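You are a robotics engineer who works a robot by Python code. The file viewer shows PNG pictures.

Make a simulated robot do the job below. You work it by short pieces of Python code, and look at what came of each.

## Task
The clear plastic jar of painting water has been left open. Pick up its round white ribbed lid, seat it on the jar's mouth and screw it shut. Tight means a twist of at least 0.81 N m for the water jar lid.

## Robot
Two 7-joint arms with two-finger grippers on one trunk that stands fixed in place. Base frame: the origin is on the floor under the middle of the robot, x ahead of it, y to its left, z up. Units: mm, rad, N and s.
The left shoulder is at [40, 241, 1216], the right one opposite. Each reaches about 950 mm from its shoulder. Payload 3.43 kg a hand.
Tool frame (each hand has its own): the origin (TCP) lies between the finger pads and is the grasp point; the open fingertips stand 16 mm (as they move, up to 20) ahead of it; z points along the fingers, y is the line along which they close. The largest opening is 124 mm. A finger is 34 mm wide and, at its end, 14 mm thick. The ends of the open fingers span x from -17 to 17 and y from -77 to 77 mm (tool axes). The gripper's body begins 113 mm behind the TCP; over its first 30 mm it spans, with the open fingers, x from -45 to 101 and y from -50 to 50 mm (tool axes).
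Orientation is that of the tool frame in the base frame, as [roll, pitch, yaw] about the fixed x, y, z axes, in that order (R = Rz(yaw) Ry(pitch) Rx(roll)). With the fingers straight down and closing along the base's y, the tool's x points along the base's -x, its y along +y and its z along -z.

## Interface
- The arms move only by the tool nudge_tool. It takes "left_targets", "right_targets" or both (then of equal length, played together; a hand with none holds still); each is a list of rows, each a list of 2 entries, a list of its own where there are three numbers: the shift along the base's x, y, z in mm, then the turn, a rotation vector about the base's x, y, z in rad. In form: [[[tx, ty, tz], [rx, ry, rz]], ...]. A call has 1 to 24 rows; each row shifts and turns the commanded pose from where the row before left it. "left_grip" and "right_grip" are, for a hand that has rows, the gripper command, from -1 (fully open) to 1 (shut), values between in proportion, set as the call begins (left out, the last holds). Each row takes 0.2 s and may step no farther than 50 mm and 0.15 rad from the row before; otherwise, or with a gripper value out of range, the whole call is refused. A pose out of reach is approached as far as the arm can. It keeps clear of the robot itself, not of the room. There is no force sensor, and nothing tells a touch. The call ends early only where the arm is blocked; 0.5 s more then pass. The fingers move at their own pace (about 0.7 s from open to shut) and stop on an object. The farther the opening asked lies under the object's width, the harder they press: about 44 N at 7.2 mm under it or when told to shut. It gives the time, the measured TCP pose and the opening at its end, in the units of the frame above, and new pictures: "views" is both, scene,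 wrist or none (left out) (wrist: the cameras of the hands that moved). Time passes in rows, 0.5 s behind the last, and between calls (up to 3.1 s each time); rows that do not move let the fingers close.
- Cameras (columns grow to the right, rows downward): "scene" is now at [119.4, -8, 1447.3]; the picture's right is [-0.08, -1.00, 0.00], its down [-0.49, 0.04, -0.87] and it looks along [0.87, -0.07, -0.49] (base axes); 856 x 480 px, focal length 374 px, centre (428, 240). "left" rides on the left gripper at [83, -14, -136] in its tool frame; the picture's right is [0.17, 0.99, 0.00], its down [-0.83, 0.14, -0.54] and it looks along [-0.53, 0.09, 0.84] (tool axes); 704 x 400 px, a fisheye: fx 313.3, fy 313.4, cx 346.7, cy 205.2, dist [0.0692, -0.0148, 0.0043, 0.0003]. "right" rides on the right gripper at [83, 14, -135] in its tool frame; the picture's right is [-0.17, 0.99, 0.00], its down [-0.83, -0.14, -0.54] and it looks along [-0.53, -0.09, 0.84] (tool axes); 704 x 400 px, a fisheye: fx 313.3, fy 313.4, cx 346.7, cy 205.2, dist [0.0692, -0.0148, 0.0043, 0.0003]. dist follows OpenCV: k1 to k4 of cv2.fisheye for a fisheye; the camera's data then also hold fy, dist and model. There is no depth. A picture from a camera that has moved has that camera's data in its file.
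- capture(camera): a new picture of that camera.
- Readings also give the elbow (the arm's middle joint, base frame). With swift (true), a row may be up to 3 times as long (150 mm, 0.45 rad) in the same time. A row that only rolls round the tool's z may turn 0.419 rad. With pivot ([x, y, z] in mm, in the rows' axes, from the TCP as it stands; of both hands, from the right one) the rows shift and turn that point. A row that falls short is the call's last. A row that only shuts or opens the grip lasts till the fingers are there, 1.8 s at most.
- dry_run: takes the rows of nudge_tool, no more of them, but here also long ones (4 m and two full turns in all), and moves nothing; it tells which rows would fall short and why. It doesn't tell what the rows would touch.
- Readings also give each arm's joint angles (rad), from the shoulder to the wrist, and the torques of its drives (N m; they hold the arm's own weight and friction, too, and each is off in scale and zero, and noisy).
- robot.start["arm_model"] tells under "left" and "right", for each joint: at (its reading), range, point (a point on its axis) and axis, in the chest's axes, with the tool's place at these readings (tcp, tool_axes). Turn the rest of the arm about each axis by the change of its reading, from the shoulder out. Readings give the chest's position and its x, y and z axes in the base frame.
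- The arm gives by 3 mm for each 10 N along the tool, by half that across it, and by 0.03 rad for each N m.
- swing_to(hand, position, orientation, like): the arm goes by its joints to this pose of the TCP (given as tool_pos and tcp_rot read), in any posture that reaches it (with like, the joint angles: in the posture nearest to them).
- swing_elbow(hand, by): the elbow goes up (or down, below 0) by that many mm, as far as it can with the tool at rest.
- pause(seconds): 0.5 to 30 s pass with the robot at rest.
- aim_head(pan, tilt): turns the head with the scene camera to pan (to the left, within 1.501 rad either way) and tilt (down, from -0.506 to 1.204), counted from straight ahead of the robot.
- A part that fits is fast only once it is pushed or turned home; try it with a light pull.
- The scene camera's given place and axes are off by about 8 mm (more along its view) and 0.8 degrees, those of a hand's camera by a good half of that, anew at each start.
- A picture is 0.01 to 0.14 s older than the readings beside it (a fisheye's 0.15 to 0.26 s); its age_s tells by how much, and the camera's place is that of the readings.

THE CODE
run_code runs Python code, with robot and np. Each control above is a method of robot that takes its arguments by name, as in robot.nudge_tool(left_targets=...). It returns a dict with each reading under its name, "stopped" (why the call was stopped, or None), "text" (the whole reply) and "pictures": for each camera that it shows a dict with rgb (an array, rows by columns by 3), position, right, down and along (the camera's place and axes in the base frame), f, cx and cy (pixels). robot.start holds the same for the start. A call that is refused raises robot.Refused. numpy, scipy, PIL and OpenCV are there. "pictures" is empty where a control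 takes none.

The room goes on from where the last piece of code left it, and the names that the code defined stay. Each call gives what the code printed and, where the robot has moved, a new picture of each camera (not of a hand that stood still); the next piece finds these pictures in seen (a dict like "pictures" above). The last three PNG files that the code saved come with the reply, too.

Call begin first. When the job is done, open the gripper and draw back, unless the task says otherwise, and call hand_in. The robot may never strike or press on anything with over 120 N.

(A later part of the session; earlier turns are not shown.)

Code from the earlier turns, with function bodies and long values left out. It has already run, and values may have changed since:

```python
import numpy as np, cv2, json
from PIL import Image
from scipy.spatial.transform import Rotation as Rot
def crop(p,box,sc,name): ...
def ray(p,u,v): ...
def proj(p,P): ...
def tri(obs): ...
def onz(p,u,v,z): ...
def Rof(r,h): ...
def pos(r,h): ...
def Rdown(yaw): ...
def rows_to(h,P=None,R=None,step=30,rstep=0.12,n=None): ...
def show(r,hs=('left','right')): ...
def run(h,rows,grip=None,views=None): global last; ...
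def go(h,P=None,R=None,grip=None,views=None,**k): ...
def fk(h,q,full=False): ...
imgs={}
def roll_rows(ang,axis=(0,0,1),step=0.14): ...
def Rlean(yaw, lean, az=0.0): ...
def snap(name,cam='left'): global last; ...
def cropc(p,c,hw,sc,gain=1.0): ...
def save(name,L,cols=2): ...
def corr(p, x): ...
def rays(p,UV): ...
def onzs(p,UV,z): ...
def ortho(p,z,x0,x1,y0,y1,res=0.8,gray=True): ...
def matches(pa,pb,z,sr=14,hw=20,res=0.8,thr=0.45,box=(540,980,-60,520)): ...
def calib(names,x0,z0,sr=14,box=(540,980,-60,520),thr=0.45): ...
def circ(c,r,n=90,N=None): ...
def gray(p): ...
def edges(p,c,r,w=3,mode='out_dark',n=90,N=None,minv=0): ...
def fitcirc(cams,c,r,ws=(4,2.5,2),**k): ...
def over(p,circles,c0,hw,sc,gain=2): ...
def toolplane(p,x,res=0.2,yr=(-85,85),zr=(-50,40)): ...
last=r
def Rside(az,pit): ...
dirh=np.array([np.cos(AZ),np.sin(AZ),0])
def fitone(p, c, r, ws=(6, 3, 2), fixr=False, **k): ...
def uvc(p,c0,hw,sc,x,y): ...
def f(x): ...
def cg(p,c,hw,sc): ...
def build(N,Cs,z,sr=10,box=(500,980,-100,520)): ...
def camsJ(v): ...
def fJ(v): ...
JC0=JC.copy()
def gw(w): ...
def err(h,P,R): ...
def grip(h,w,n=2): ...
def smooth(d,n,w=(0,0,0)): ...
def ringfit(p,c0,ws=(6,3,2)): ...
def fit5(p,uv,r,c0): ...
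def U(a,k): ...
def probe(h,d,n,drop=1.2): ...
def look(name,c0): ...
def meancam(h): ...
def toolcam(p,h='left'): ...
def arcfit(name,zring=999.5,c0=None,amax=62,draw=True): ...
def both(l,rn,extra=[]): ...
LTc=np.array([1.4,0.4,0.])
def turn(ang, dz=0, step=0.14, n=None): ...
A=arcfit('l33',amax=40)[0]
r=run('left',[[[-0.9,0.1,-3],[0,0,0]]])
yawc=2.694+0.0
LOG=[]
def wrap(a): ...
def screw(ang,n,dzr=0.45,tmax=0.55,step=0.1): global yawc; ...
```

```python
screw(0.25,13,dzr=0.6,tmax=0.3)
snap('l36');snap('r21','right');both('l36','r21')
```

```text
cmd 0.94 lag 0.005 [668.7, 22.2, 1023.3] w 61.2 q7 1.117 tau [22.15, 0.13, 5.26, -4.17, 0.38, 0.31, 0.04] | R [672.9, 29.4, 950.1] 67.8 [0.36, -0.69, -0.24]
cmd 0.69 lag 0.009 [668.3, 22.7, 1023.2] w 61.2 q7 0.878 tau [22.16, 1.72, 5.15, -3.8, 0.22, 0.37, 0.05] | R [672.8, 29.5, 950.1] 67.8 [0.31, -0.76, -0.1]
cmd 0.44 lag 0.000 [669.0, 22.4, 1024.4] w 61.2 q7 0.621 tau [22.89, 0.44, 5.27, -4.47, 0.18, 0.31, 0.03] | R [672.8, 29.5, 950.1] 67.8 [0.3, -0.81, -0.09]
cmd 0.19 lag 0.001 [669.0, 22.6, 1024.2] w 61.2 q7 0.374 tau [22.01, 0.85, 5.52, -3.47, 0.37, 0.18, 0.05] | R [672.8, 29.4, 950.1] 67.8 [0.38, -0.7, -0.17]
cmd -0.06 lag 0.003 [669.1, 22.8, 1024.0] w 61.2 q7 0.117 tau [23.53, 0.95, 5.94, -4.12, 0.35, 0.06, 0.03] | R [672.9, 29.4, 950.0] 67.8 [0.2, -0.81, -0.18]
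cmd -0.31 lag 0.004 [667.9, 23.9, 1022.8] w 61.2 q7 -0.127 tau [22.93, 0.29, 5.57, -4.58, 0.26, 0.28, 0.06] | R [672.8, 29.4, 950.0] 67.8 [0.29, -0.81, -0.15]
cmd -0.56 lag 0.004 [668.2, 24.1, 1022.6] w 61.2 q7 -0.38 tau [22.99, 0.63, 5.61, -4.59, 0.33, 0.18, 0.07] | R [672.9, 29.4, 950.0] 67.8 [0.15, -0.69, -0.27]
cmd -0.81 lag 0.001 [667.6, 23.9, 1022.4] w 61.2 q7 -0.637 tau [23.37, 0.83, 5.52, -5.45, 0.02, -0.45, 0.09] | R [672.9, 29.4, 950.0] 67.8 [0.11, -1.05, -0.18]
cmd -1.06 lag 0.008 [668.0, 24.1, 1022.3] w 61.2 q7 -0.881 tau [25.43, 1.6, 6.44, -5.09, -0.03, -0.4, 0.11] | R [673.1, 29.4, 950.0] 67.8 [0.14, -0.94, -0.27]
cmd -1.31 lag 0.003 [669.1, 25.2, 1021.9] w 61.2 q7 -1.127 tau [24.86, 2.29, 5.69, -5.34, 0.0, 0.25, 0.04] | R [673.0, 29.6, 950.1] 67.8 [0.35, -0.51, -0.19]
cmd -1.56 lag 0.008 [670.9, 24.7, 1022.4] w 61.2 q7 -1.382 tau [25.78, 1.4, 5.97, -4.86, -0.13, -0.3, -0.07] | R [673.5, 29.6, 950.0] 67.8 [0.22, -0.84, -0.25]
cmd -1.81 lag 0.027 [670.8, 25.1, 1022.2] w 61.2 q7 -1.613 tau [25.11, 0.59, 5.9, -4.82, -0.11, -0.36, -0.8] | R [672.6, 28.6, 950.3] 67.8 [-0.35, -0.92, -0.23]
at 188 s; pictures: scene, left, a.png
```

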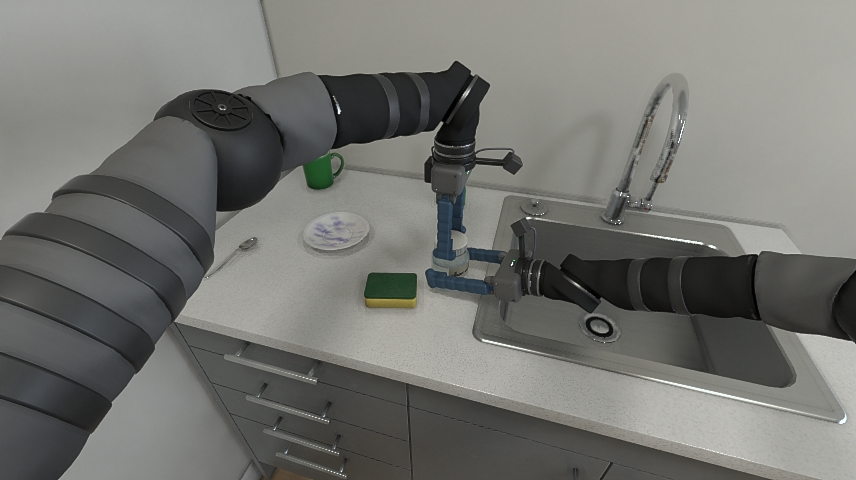

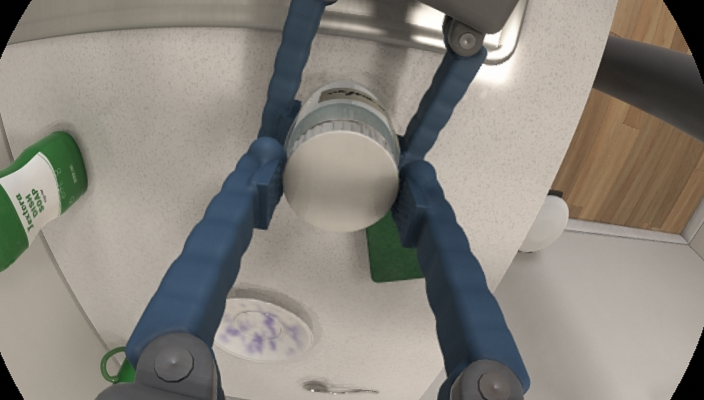

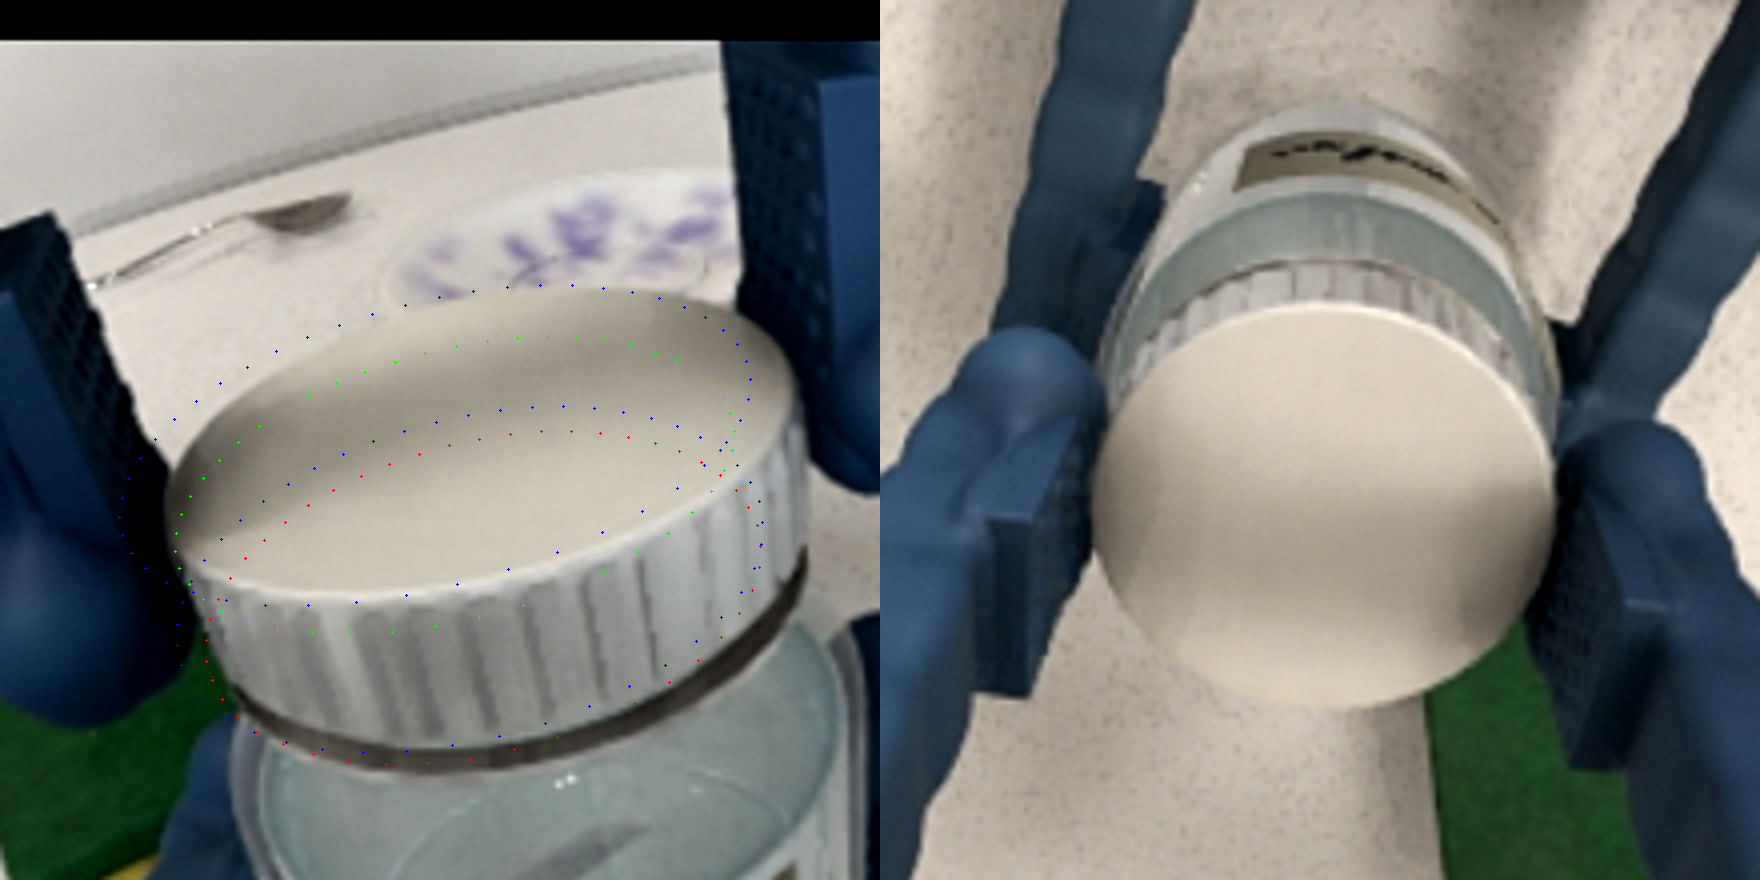

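```python
show(last)
for i in range(8):
    screw(0.025,1,dzr=0.3,tmax=9)
    if last['left_joint torques'][6]<-1.08 or LOG[-1][1]>0.043: break
for i in range(3):
    r=robot.pause(seconds=0.5);last=r;print(r['left_joint torques'][6],round(wrap(r['left_tcp_rot'][2]-yawc),3),r['right_grip_width'])
snap('l37');snap('r22','right')
save('a.png',[imgs[n]['rgb'] for n in('r21','r22','l36','l37')])
```

```text
left t 188.1 [670.8, 25.0, 1022.1] [3.141, -0.001, -1.78] w 61.2 
   q [1.833, 0.007, -2.042, 0.799, -1.585, 1.724, -1.614] 
   tau [25.21, 1.37, 6.29, -4.73, -0.11, -0.49, -0.78] elbow [396.3, 217.5, 1295.1]
right t 188.1 [672.6, 28.5, 950.3] [-3.13, -1.332, 1.166] w 67.8 
   q [1.532, 0.473, -2.133, 1.361, -2.122, -0.506, 0.782] 
   tau [23.5, 0.23, 9.22, -1.44, -0.3, -1.05, -0.35] elbow [377.4, -385.8, 1187.0]
cmd -1.83 lag 0.027 [670.8, 25.3, 1022.2] w 61.2 q7 -1.635 tau [25.35, 2.01, 5.69, -4.46, -0.35, -0.38, -0.9] | R [672.6, 28.7, 950.4] 67.8 [-0.13, -0.95, -0.41]
cmd -1.86 lag 0.035 [670.9, 25.3, 1022.2] w 61.2 q7 -1.658 tau [25.24, 0.56, 6.04, -4.92, -0.29, -0.53, -0.99] | R [672.7, 28.7, 950.4] 67.8 [-0.26, -0.93, -0.36]
cmd -1.88 lag 0.035 [671.1, 25.2, 1022.1] w 61.2 q7 -1.681 tau [25.03, 0.4, 5.84, -4.84, -0.27, -0.58, -1.05] | R [672.8, 28.6, 950.4] 67.8 [-0.36, -1.02, -0.37]
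cmd -1.91 lag 0.034 [671.3, 25.1, 1022.1] w 61.2 q7 -1.709 tau [26.45, 0.45, 6.7, -4.99, -0.26, -0.61, -1.14] | R [673.1, 28.4, 950.4] 67.8 [-0.48, -1.06, -0.45]
-1.07 0.034 67.8
-1.14 0.034 67.8
-1.12 0.034 67.8
at 193 s; pictures: scene, left, a.png
```

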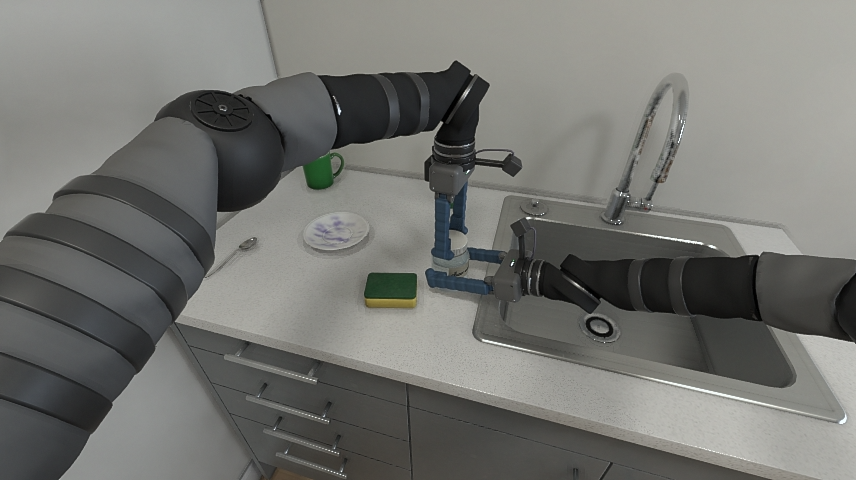

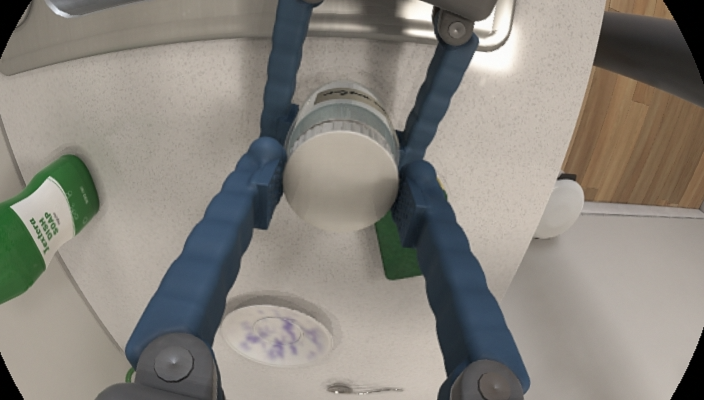

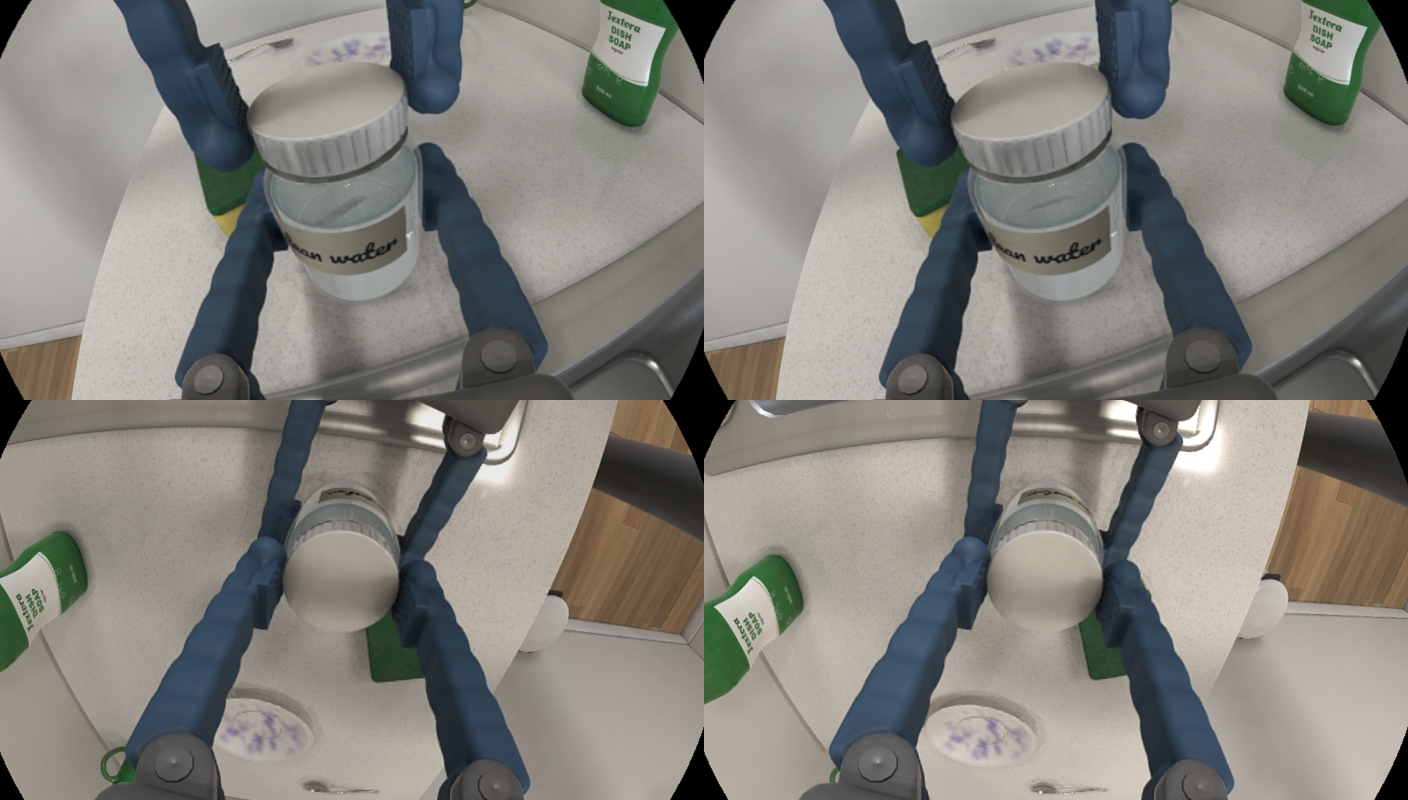

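```python
screw(-0.045,1,dzr=0,tmax=9)
r=run('left',smooth([0,0,2.5],2)); show(r); snap('r23','right')
r=run('left',smooth([0,0,-2.5],2)); show(r,['left'])
for w in (60,66,78): grip('left',w)
print(last['left_joint torques'])
r=run('left',smooth([0,0,90],10)); show(r); snap('r24','right')
save('a.png',[cropc(imgs[n],(335,140),110,3,1.5) for n in('r22','r23','r24')],3)
```

```text
cmd -1.86 lag 0.012 [670.9, 25.3, 1021.7] w 61.2 q7 -1.681 tau [25.61, 1.99, 6.42, -4.96, -0.18, -0.38, -0.35] | R [672.6, 28.6, 950.4] 67.8 [-0.19, -1.16, -0.17]
left t 194.3 [670.3, 24.0, 1023.2] [-3.139, -0.002, -1.846] w 61.2 
   q [1.833, 0.009, -2.04, 0.799, -1.583, 1.726, -1.682] 
   tau [28.65, 1.68, 7.47, -5.89, -0.05, -0.33, -0.37] elbow [399.7, 214.9, 1293.9]
right t 194.3 [673.3, 31.5, 952.0] [-3.129, -1.33, 1.179] w 67.8 
   q [1.541, 0.466, -2.147, 1.351, -2.129, -0.527, 0.81] 
   tau [22.53, 0.84, 8.42, 0.45, -0.35, -0.69, -0.23] elbow [376.8, -383.1, 1188.2]
left t 195.2 [669.8, 23.7, 1022.9] [-3.138, -0.002, -1.848] w 61.2 
   q [1.834, 0.01, -2.04, 0.808, -1.585, 1.721, -1.676] 
   tau [27.17, 1.44, 7.47, -5.13, 0.17, -0.17, -0.32] elbow [396.1, 216.8, 1299.5]
ask 60 -> 61.2 [669.9, 24.4, 1022.9]
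ask 66 -> 65.6 [669.9, 24.4, 1023.0]
ask 78 -> 77.1 [669.9, 24.3, 1022.9]
[25.18, 1.09, 6.36, -5.02, 0.22, 0.05, 0.13]
left t 201.1 [669.7, 23.5, 1114.3] [-3.137, -0.001, -1.855] w 77.1 
   q [1.953, -0.037, -2.058, 0.686, -1.567, 1.911, -1.843] 
   tau [24.9, 2.49, 5.28, -5.97, 0.17, 0.12, 0.07] elbow [384.6, 200.6, 1338.2]
right t 201.1 [672.0, 30.2, 950.1] [-3.128, -1.334, 1.189] w 67.8 
   q [1.545, 0.461, -2.157, 1.34, -2.136, -0.552, 0.831] 
   tau [24.06, 0.44, 10.21, -0.71, 0.21, -0.51, -0.18] elbow [378.2, -380.8, 1185.8]
at 202 s; pictures: scene, left, a.png
```

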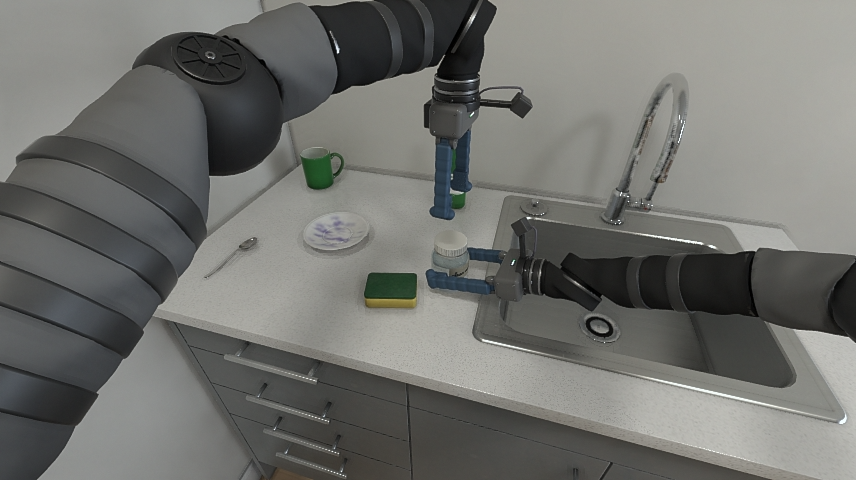

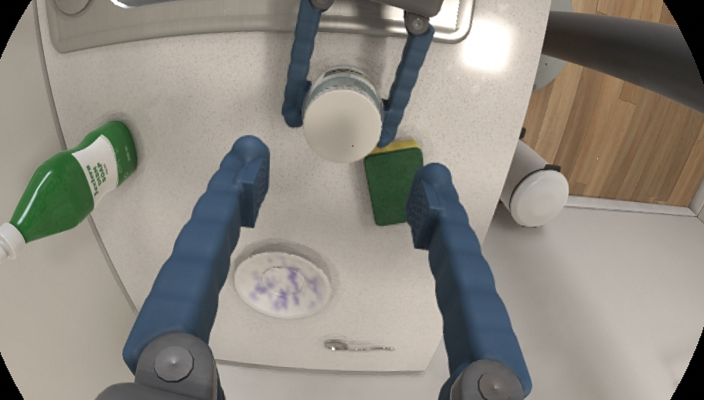

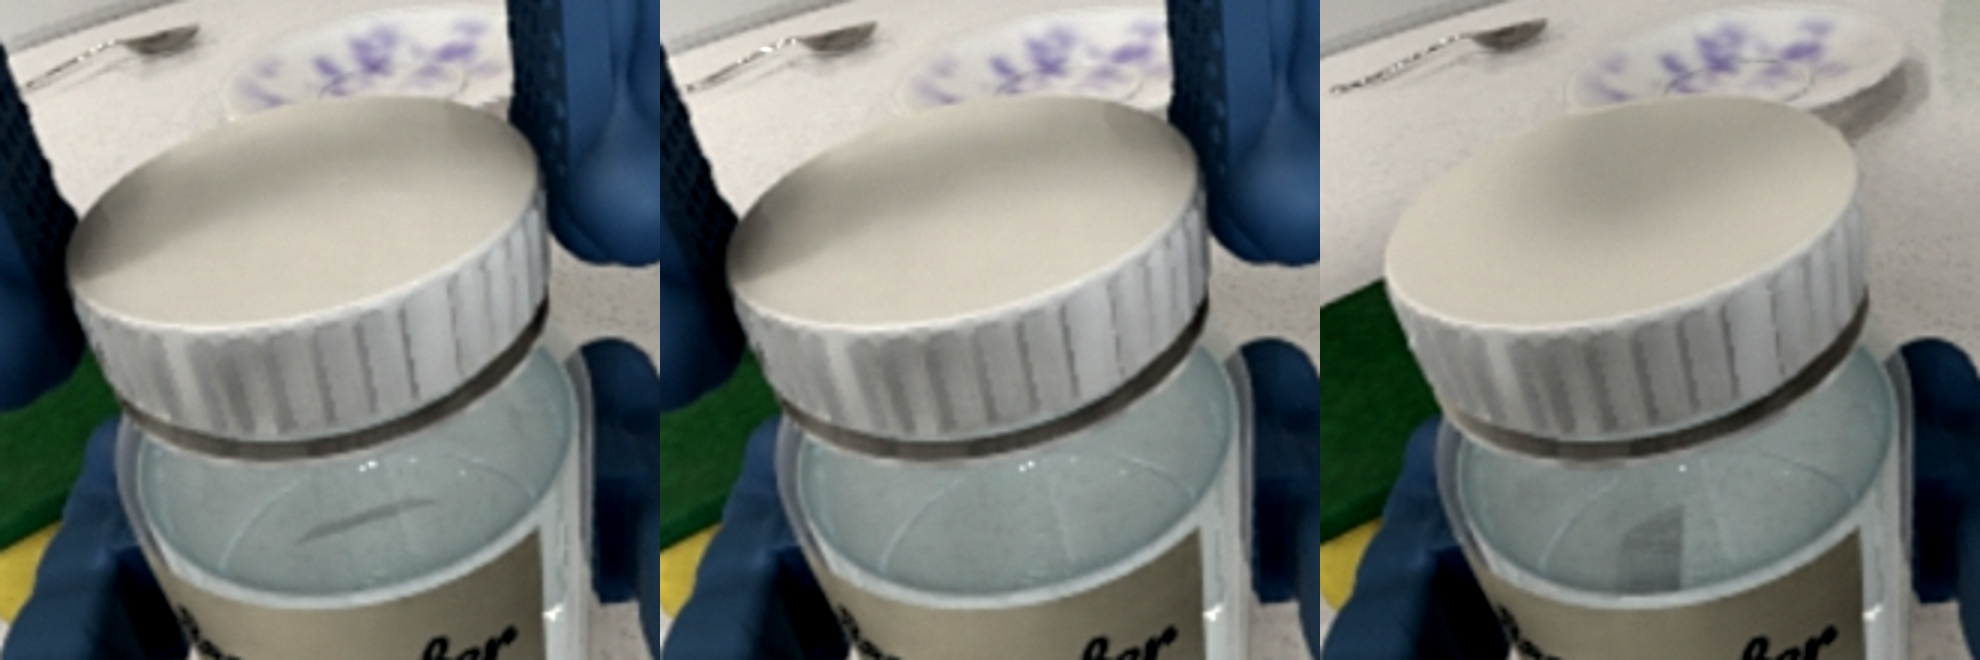

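```python
r=go('left',[560,260,1170],Rdown(np.pi-0.3),step=20,grip=-1); show(r,['left'])
D=np.array([JC0[0]-670.5,JC0[1]-23.8,0])
print(robot.dry_run(right_targets=[[[0,0,5],[0,0,0]],[D.tolist(),[0,0,0]]])['text'])
r=run('right',smooth([0,0,5],5)); show(r,['right'])
r=run('right',smooth(D,20)); show(r,['right']); snap('r25','right')
save('a.png',[cropc(imgs[n],(340,180),130,3,1.5) for n in('r24','r25')])
```

```text
left t 205.0 [562.9, 259.3, 1168.1] [3.139, 0.004, -0.303] w 123.8 
   q [2.285, 0.653, -2.138, 1.48, -1.614, 1.88, -0.246] 
   tau [19.71, -4.79, 8.24, -5.05, 0.14, -0.06, 0.15] elbow [284.4, 444.6, 1401.3]
every row is in reach
right t 206.3 [671.5, 30.1, 954.6] [-3.136, -1.334, 1.198] w 67.8 
   q [1.552, 0.464, -2.157, 1.347, -2.136, -0.548, 0.831] 
   tau [26.11, -0.39, 11.5, -1.61, 0.42, -1.06, -0.05] elbow [378.4, -384.5, 1193.0]
right t 210.4 [750.4, 33.4, 955.1] [-3.135, -1.334, 1.199] w 67.8 
   q [1.518, 0.25, -2.255, 0.88, -2.171, -0.817, 1.199] 
   tau [28.78, -0.05, 8.96, -5.56, 0.91, -0.59, -0.07] elbow [395.4, -305.3, 1176.4]
at 211 s; pictures: scene, right, left, a.png
```

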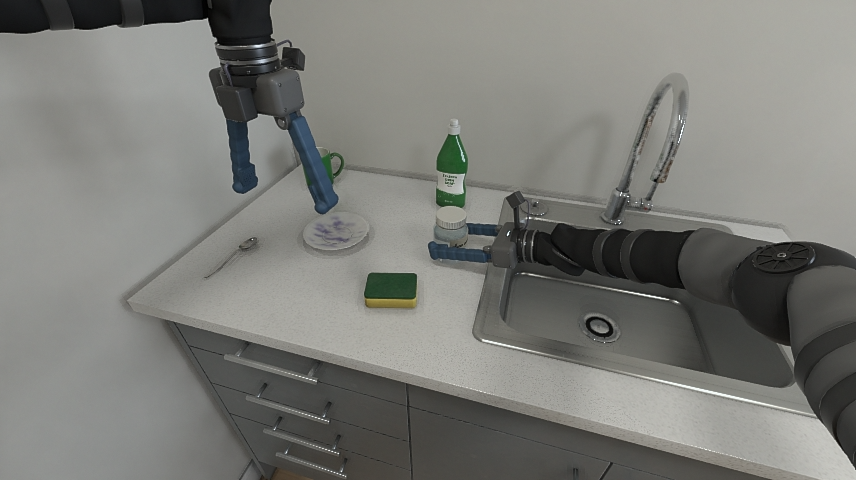

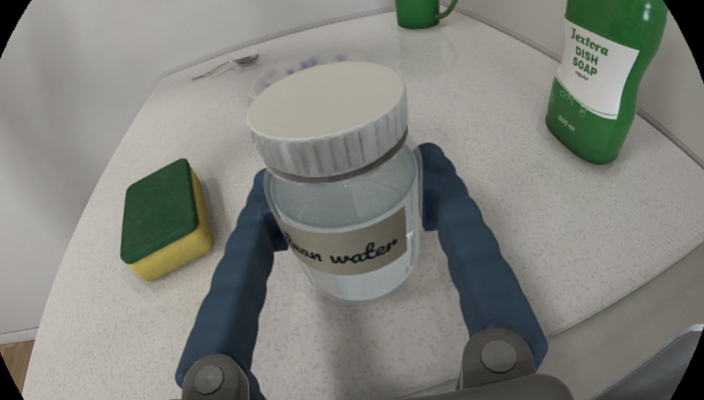

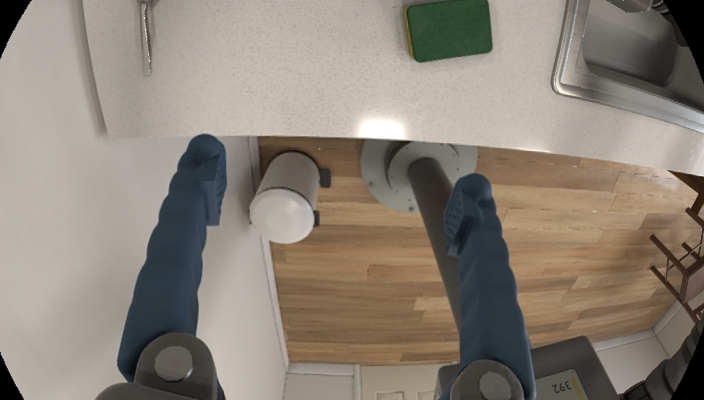

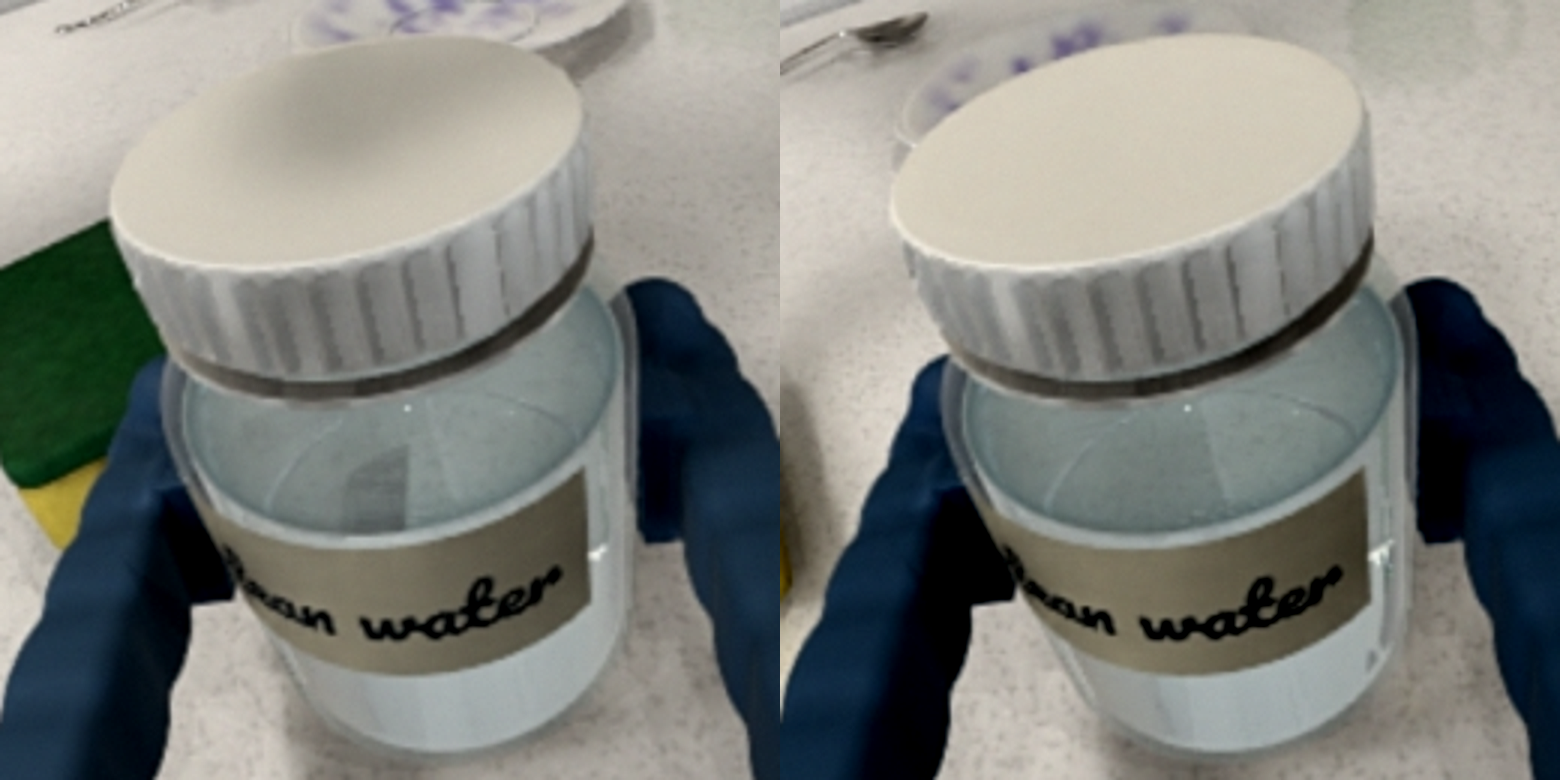

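```python
r=run('right',smooth([0,0,-3],3)); show(r,['right'])
probe('right',1.0,5,drop=2.0)
for w in (66,72,85,124): grip('right',w)
r=run('right',smooth(-dirh*90+[0,0,15],10))
snap('r26','right')
r=run('right',smooth([-90,-50,130],10)); show(r); snap('r27','right')
r=robot.aim_head(pan=-0.08,tilt=0.517); last=r; snap('s9','scene')
a=np.asarray(imgs['s1']['rgb'])[160:420,80:480];b=np.asarray(imgs['s9']['rgb'])[160:420,80:480]
Image.fromarray(np.hstack([a,b])).resize((1600,520),Image.BICUBIC).save('a.png')
save('b.png',[imgs['r5']['rgb'],imgs['r26']['rgb']])
```

```text
right t 211.9 [751.4, 33.6, 951.9] [-3.135, -1.334, 1.199] w 67.8 
   q [1.511, 0.246, -2.255, 0.869, -2.169, -0.822, 1.201] 
   tau [28.3, -0.3, 8.75, -5.54, 1.01, -0.57, -0.12] elbow [400.2, -307.1, 1171.6]
950.9 [751.4, 33.2, 950.6] lag -0.3 [28.28, 0.21, 9.02, -5.78, 1.06, -0.53, -0.12] 67.8
949.9 [751.0, 34.6, 950.2] lag 0.3 [27.54, -0.15, 8.94, -5.24, 0.96, -0.53, -0.12] 67.8
948.9 [751.0, 34.6, 950.1] lag 1.2 [25.96, -0.74, 6.98, -5.72, 0.58, -0.4, -0.18] 67.8
ask 66 -> 67.8 [751.0, 34.6, 950.1]
ask 72 -> 71.2 [749.7, 33.4, 948.7]
ask 85 -> 84.5 [749.7, 33.4, 948.7]
ask 124 -> 123.3 [749.7, 33.4, 948.7]
left t 222.5 [562.9, 259.3, 1168.0] [-3.141, 0.002, -0.305] w 123.8 
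   q [2.286, 0.651, -2.14, 1.48, -1.616, 1.88, -0.244] 
   tau [19.87, -5.23, 8.64, -5.15, 0.16, 0.02, 0.15] elbow [280.0, 442.9, 1406.2]
right t 222.5 [628.0, -100.2, 1093.8] [-3.125, -1.332, 1.187] w 123.3 
   q [2.007, 0.787, -2.403, 1.681, -2.265, -0.644, 1.119] 
   tau [21.03, -3.53, 10.26, -3.48, 0.49, -0.55, -0.14] elbow [295.8, -483.9, 1309.8]
at 225 s; pictures: scene, right, a.png, b.png
```

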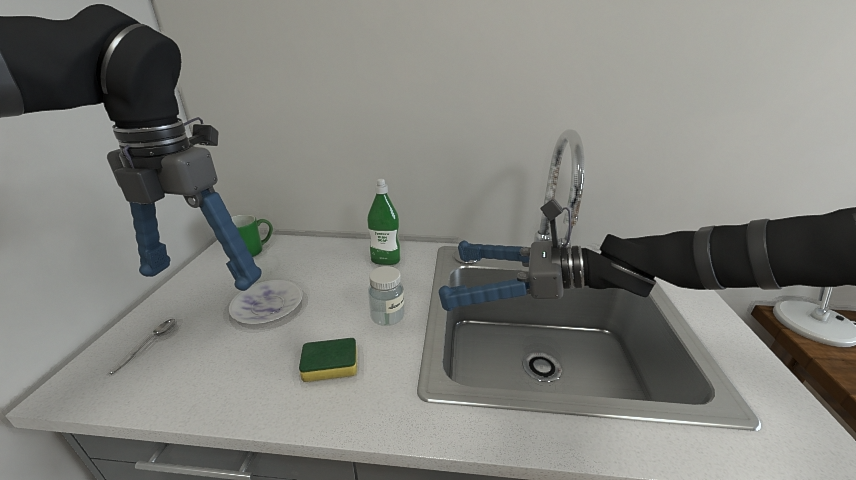

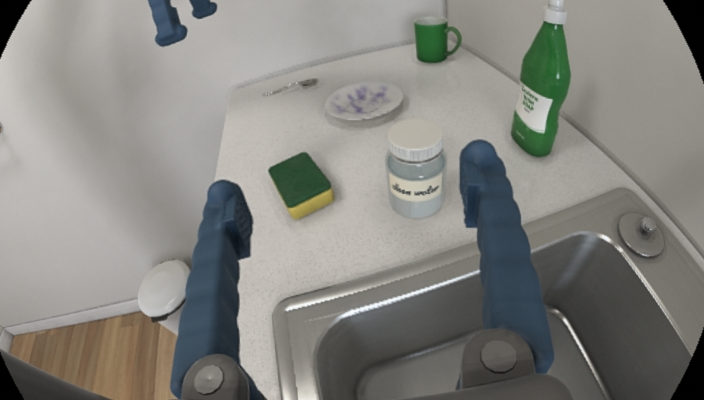

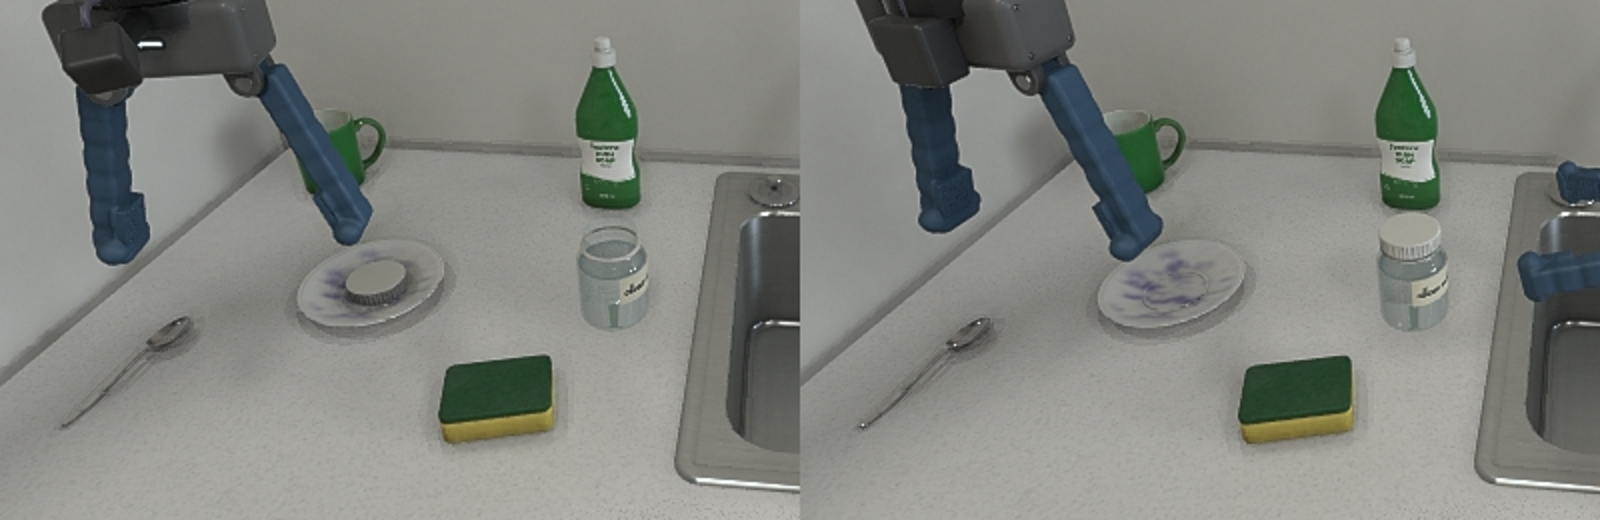

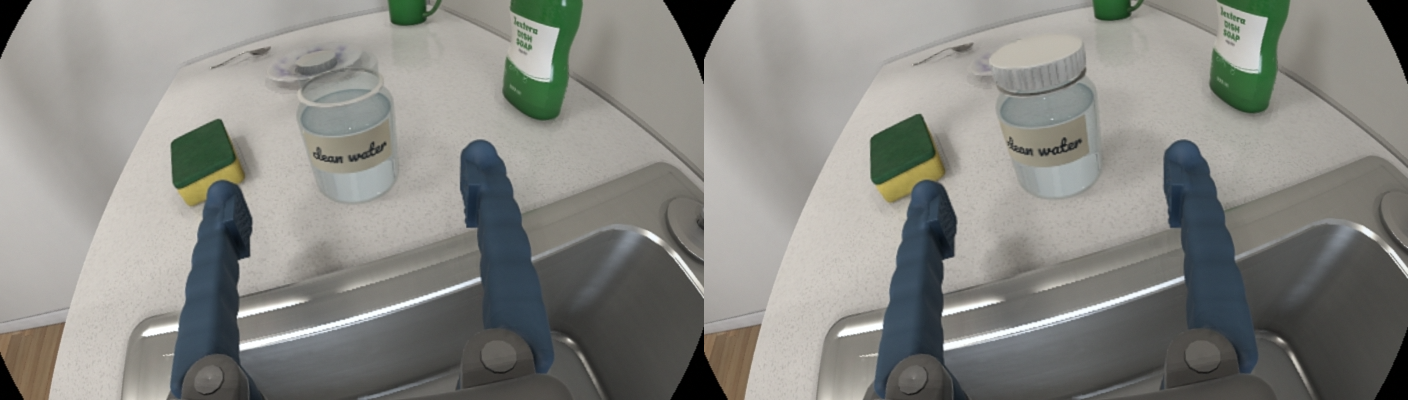

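Request:
hand_in()

```text
Handed in.
```

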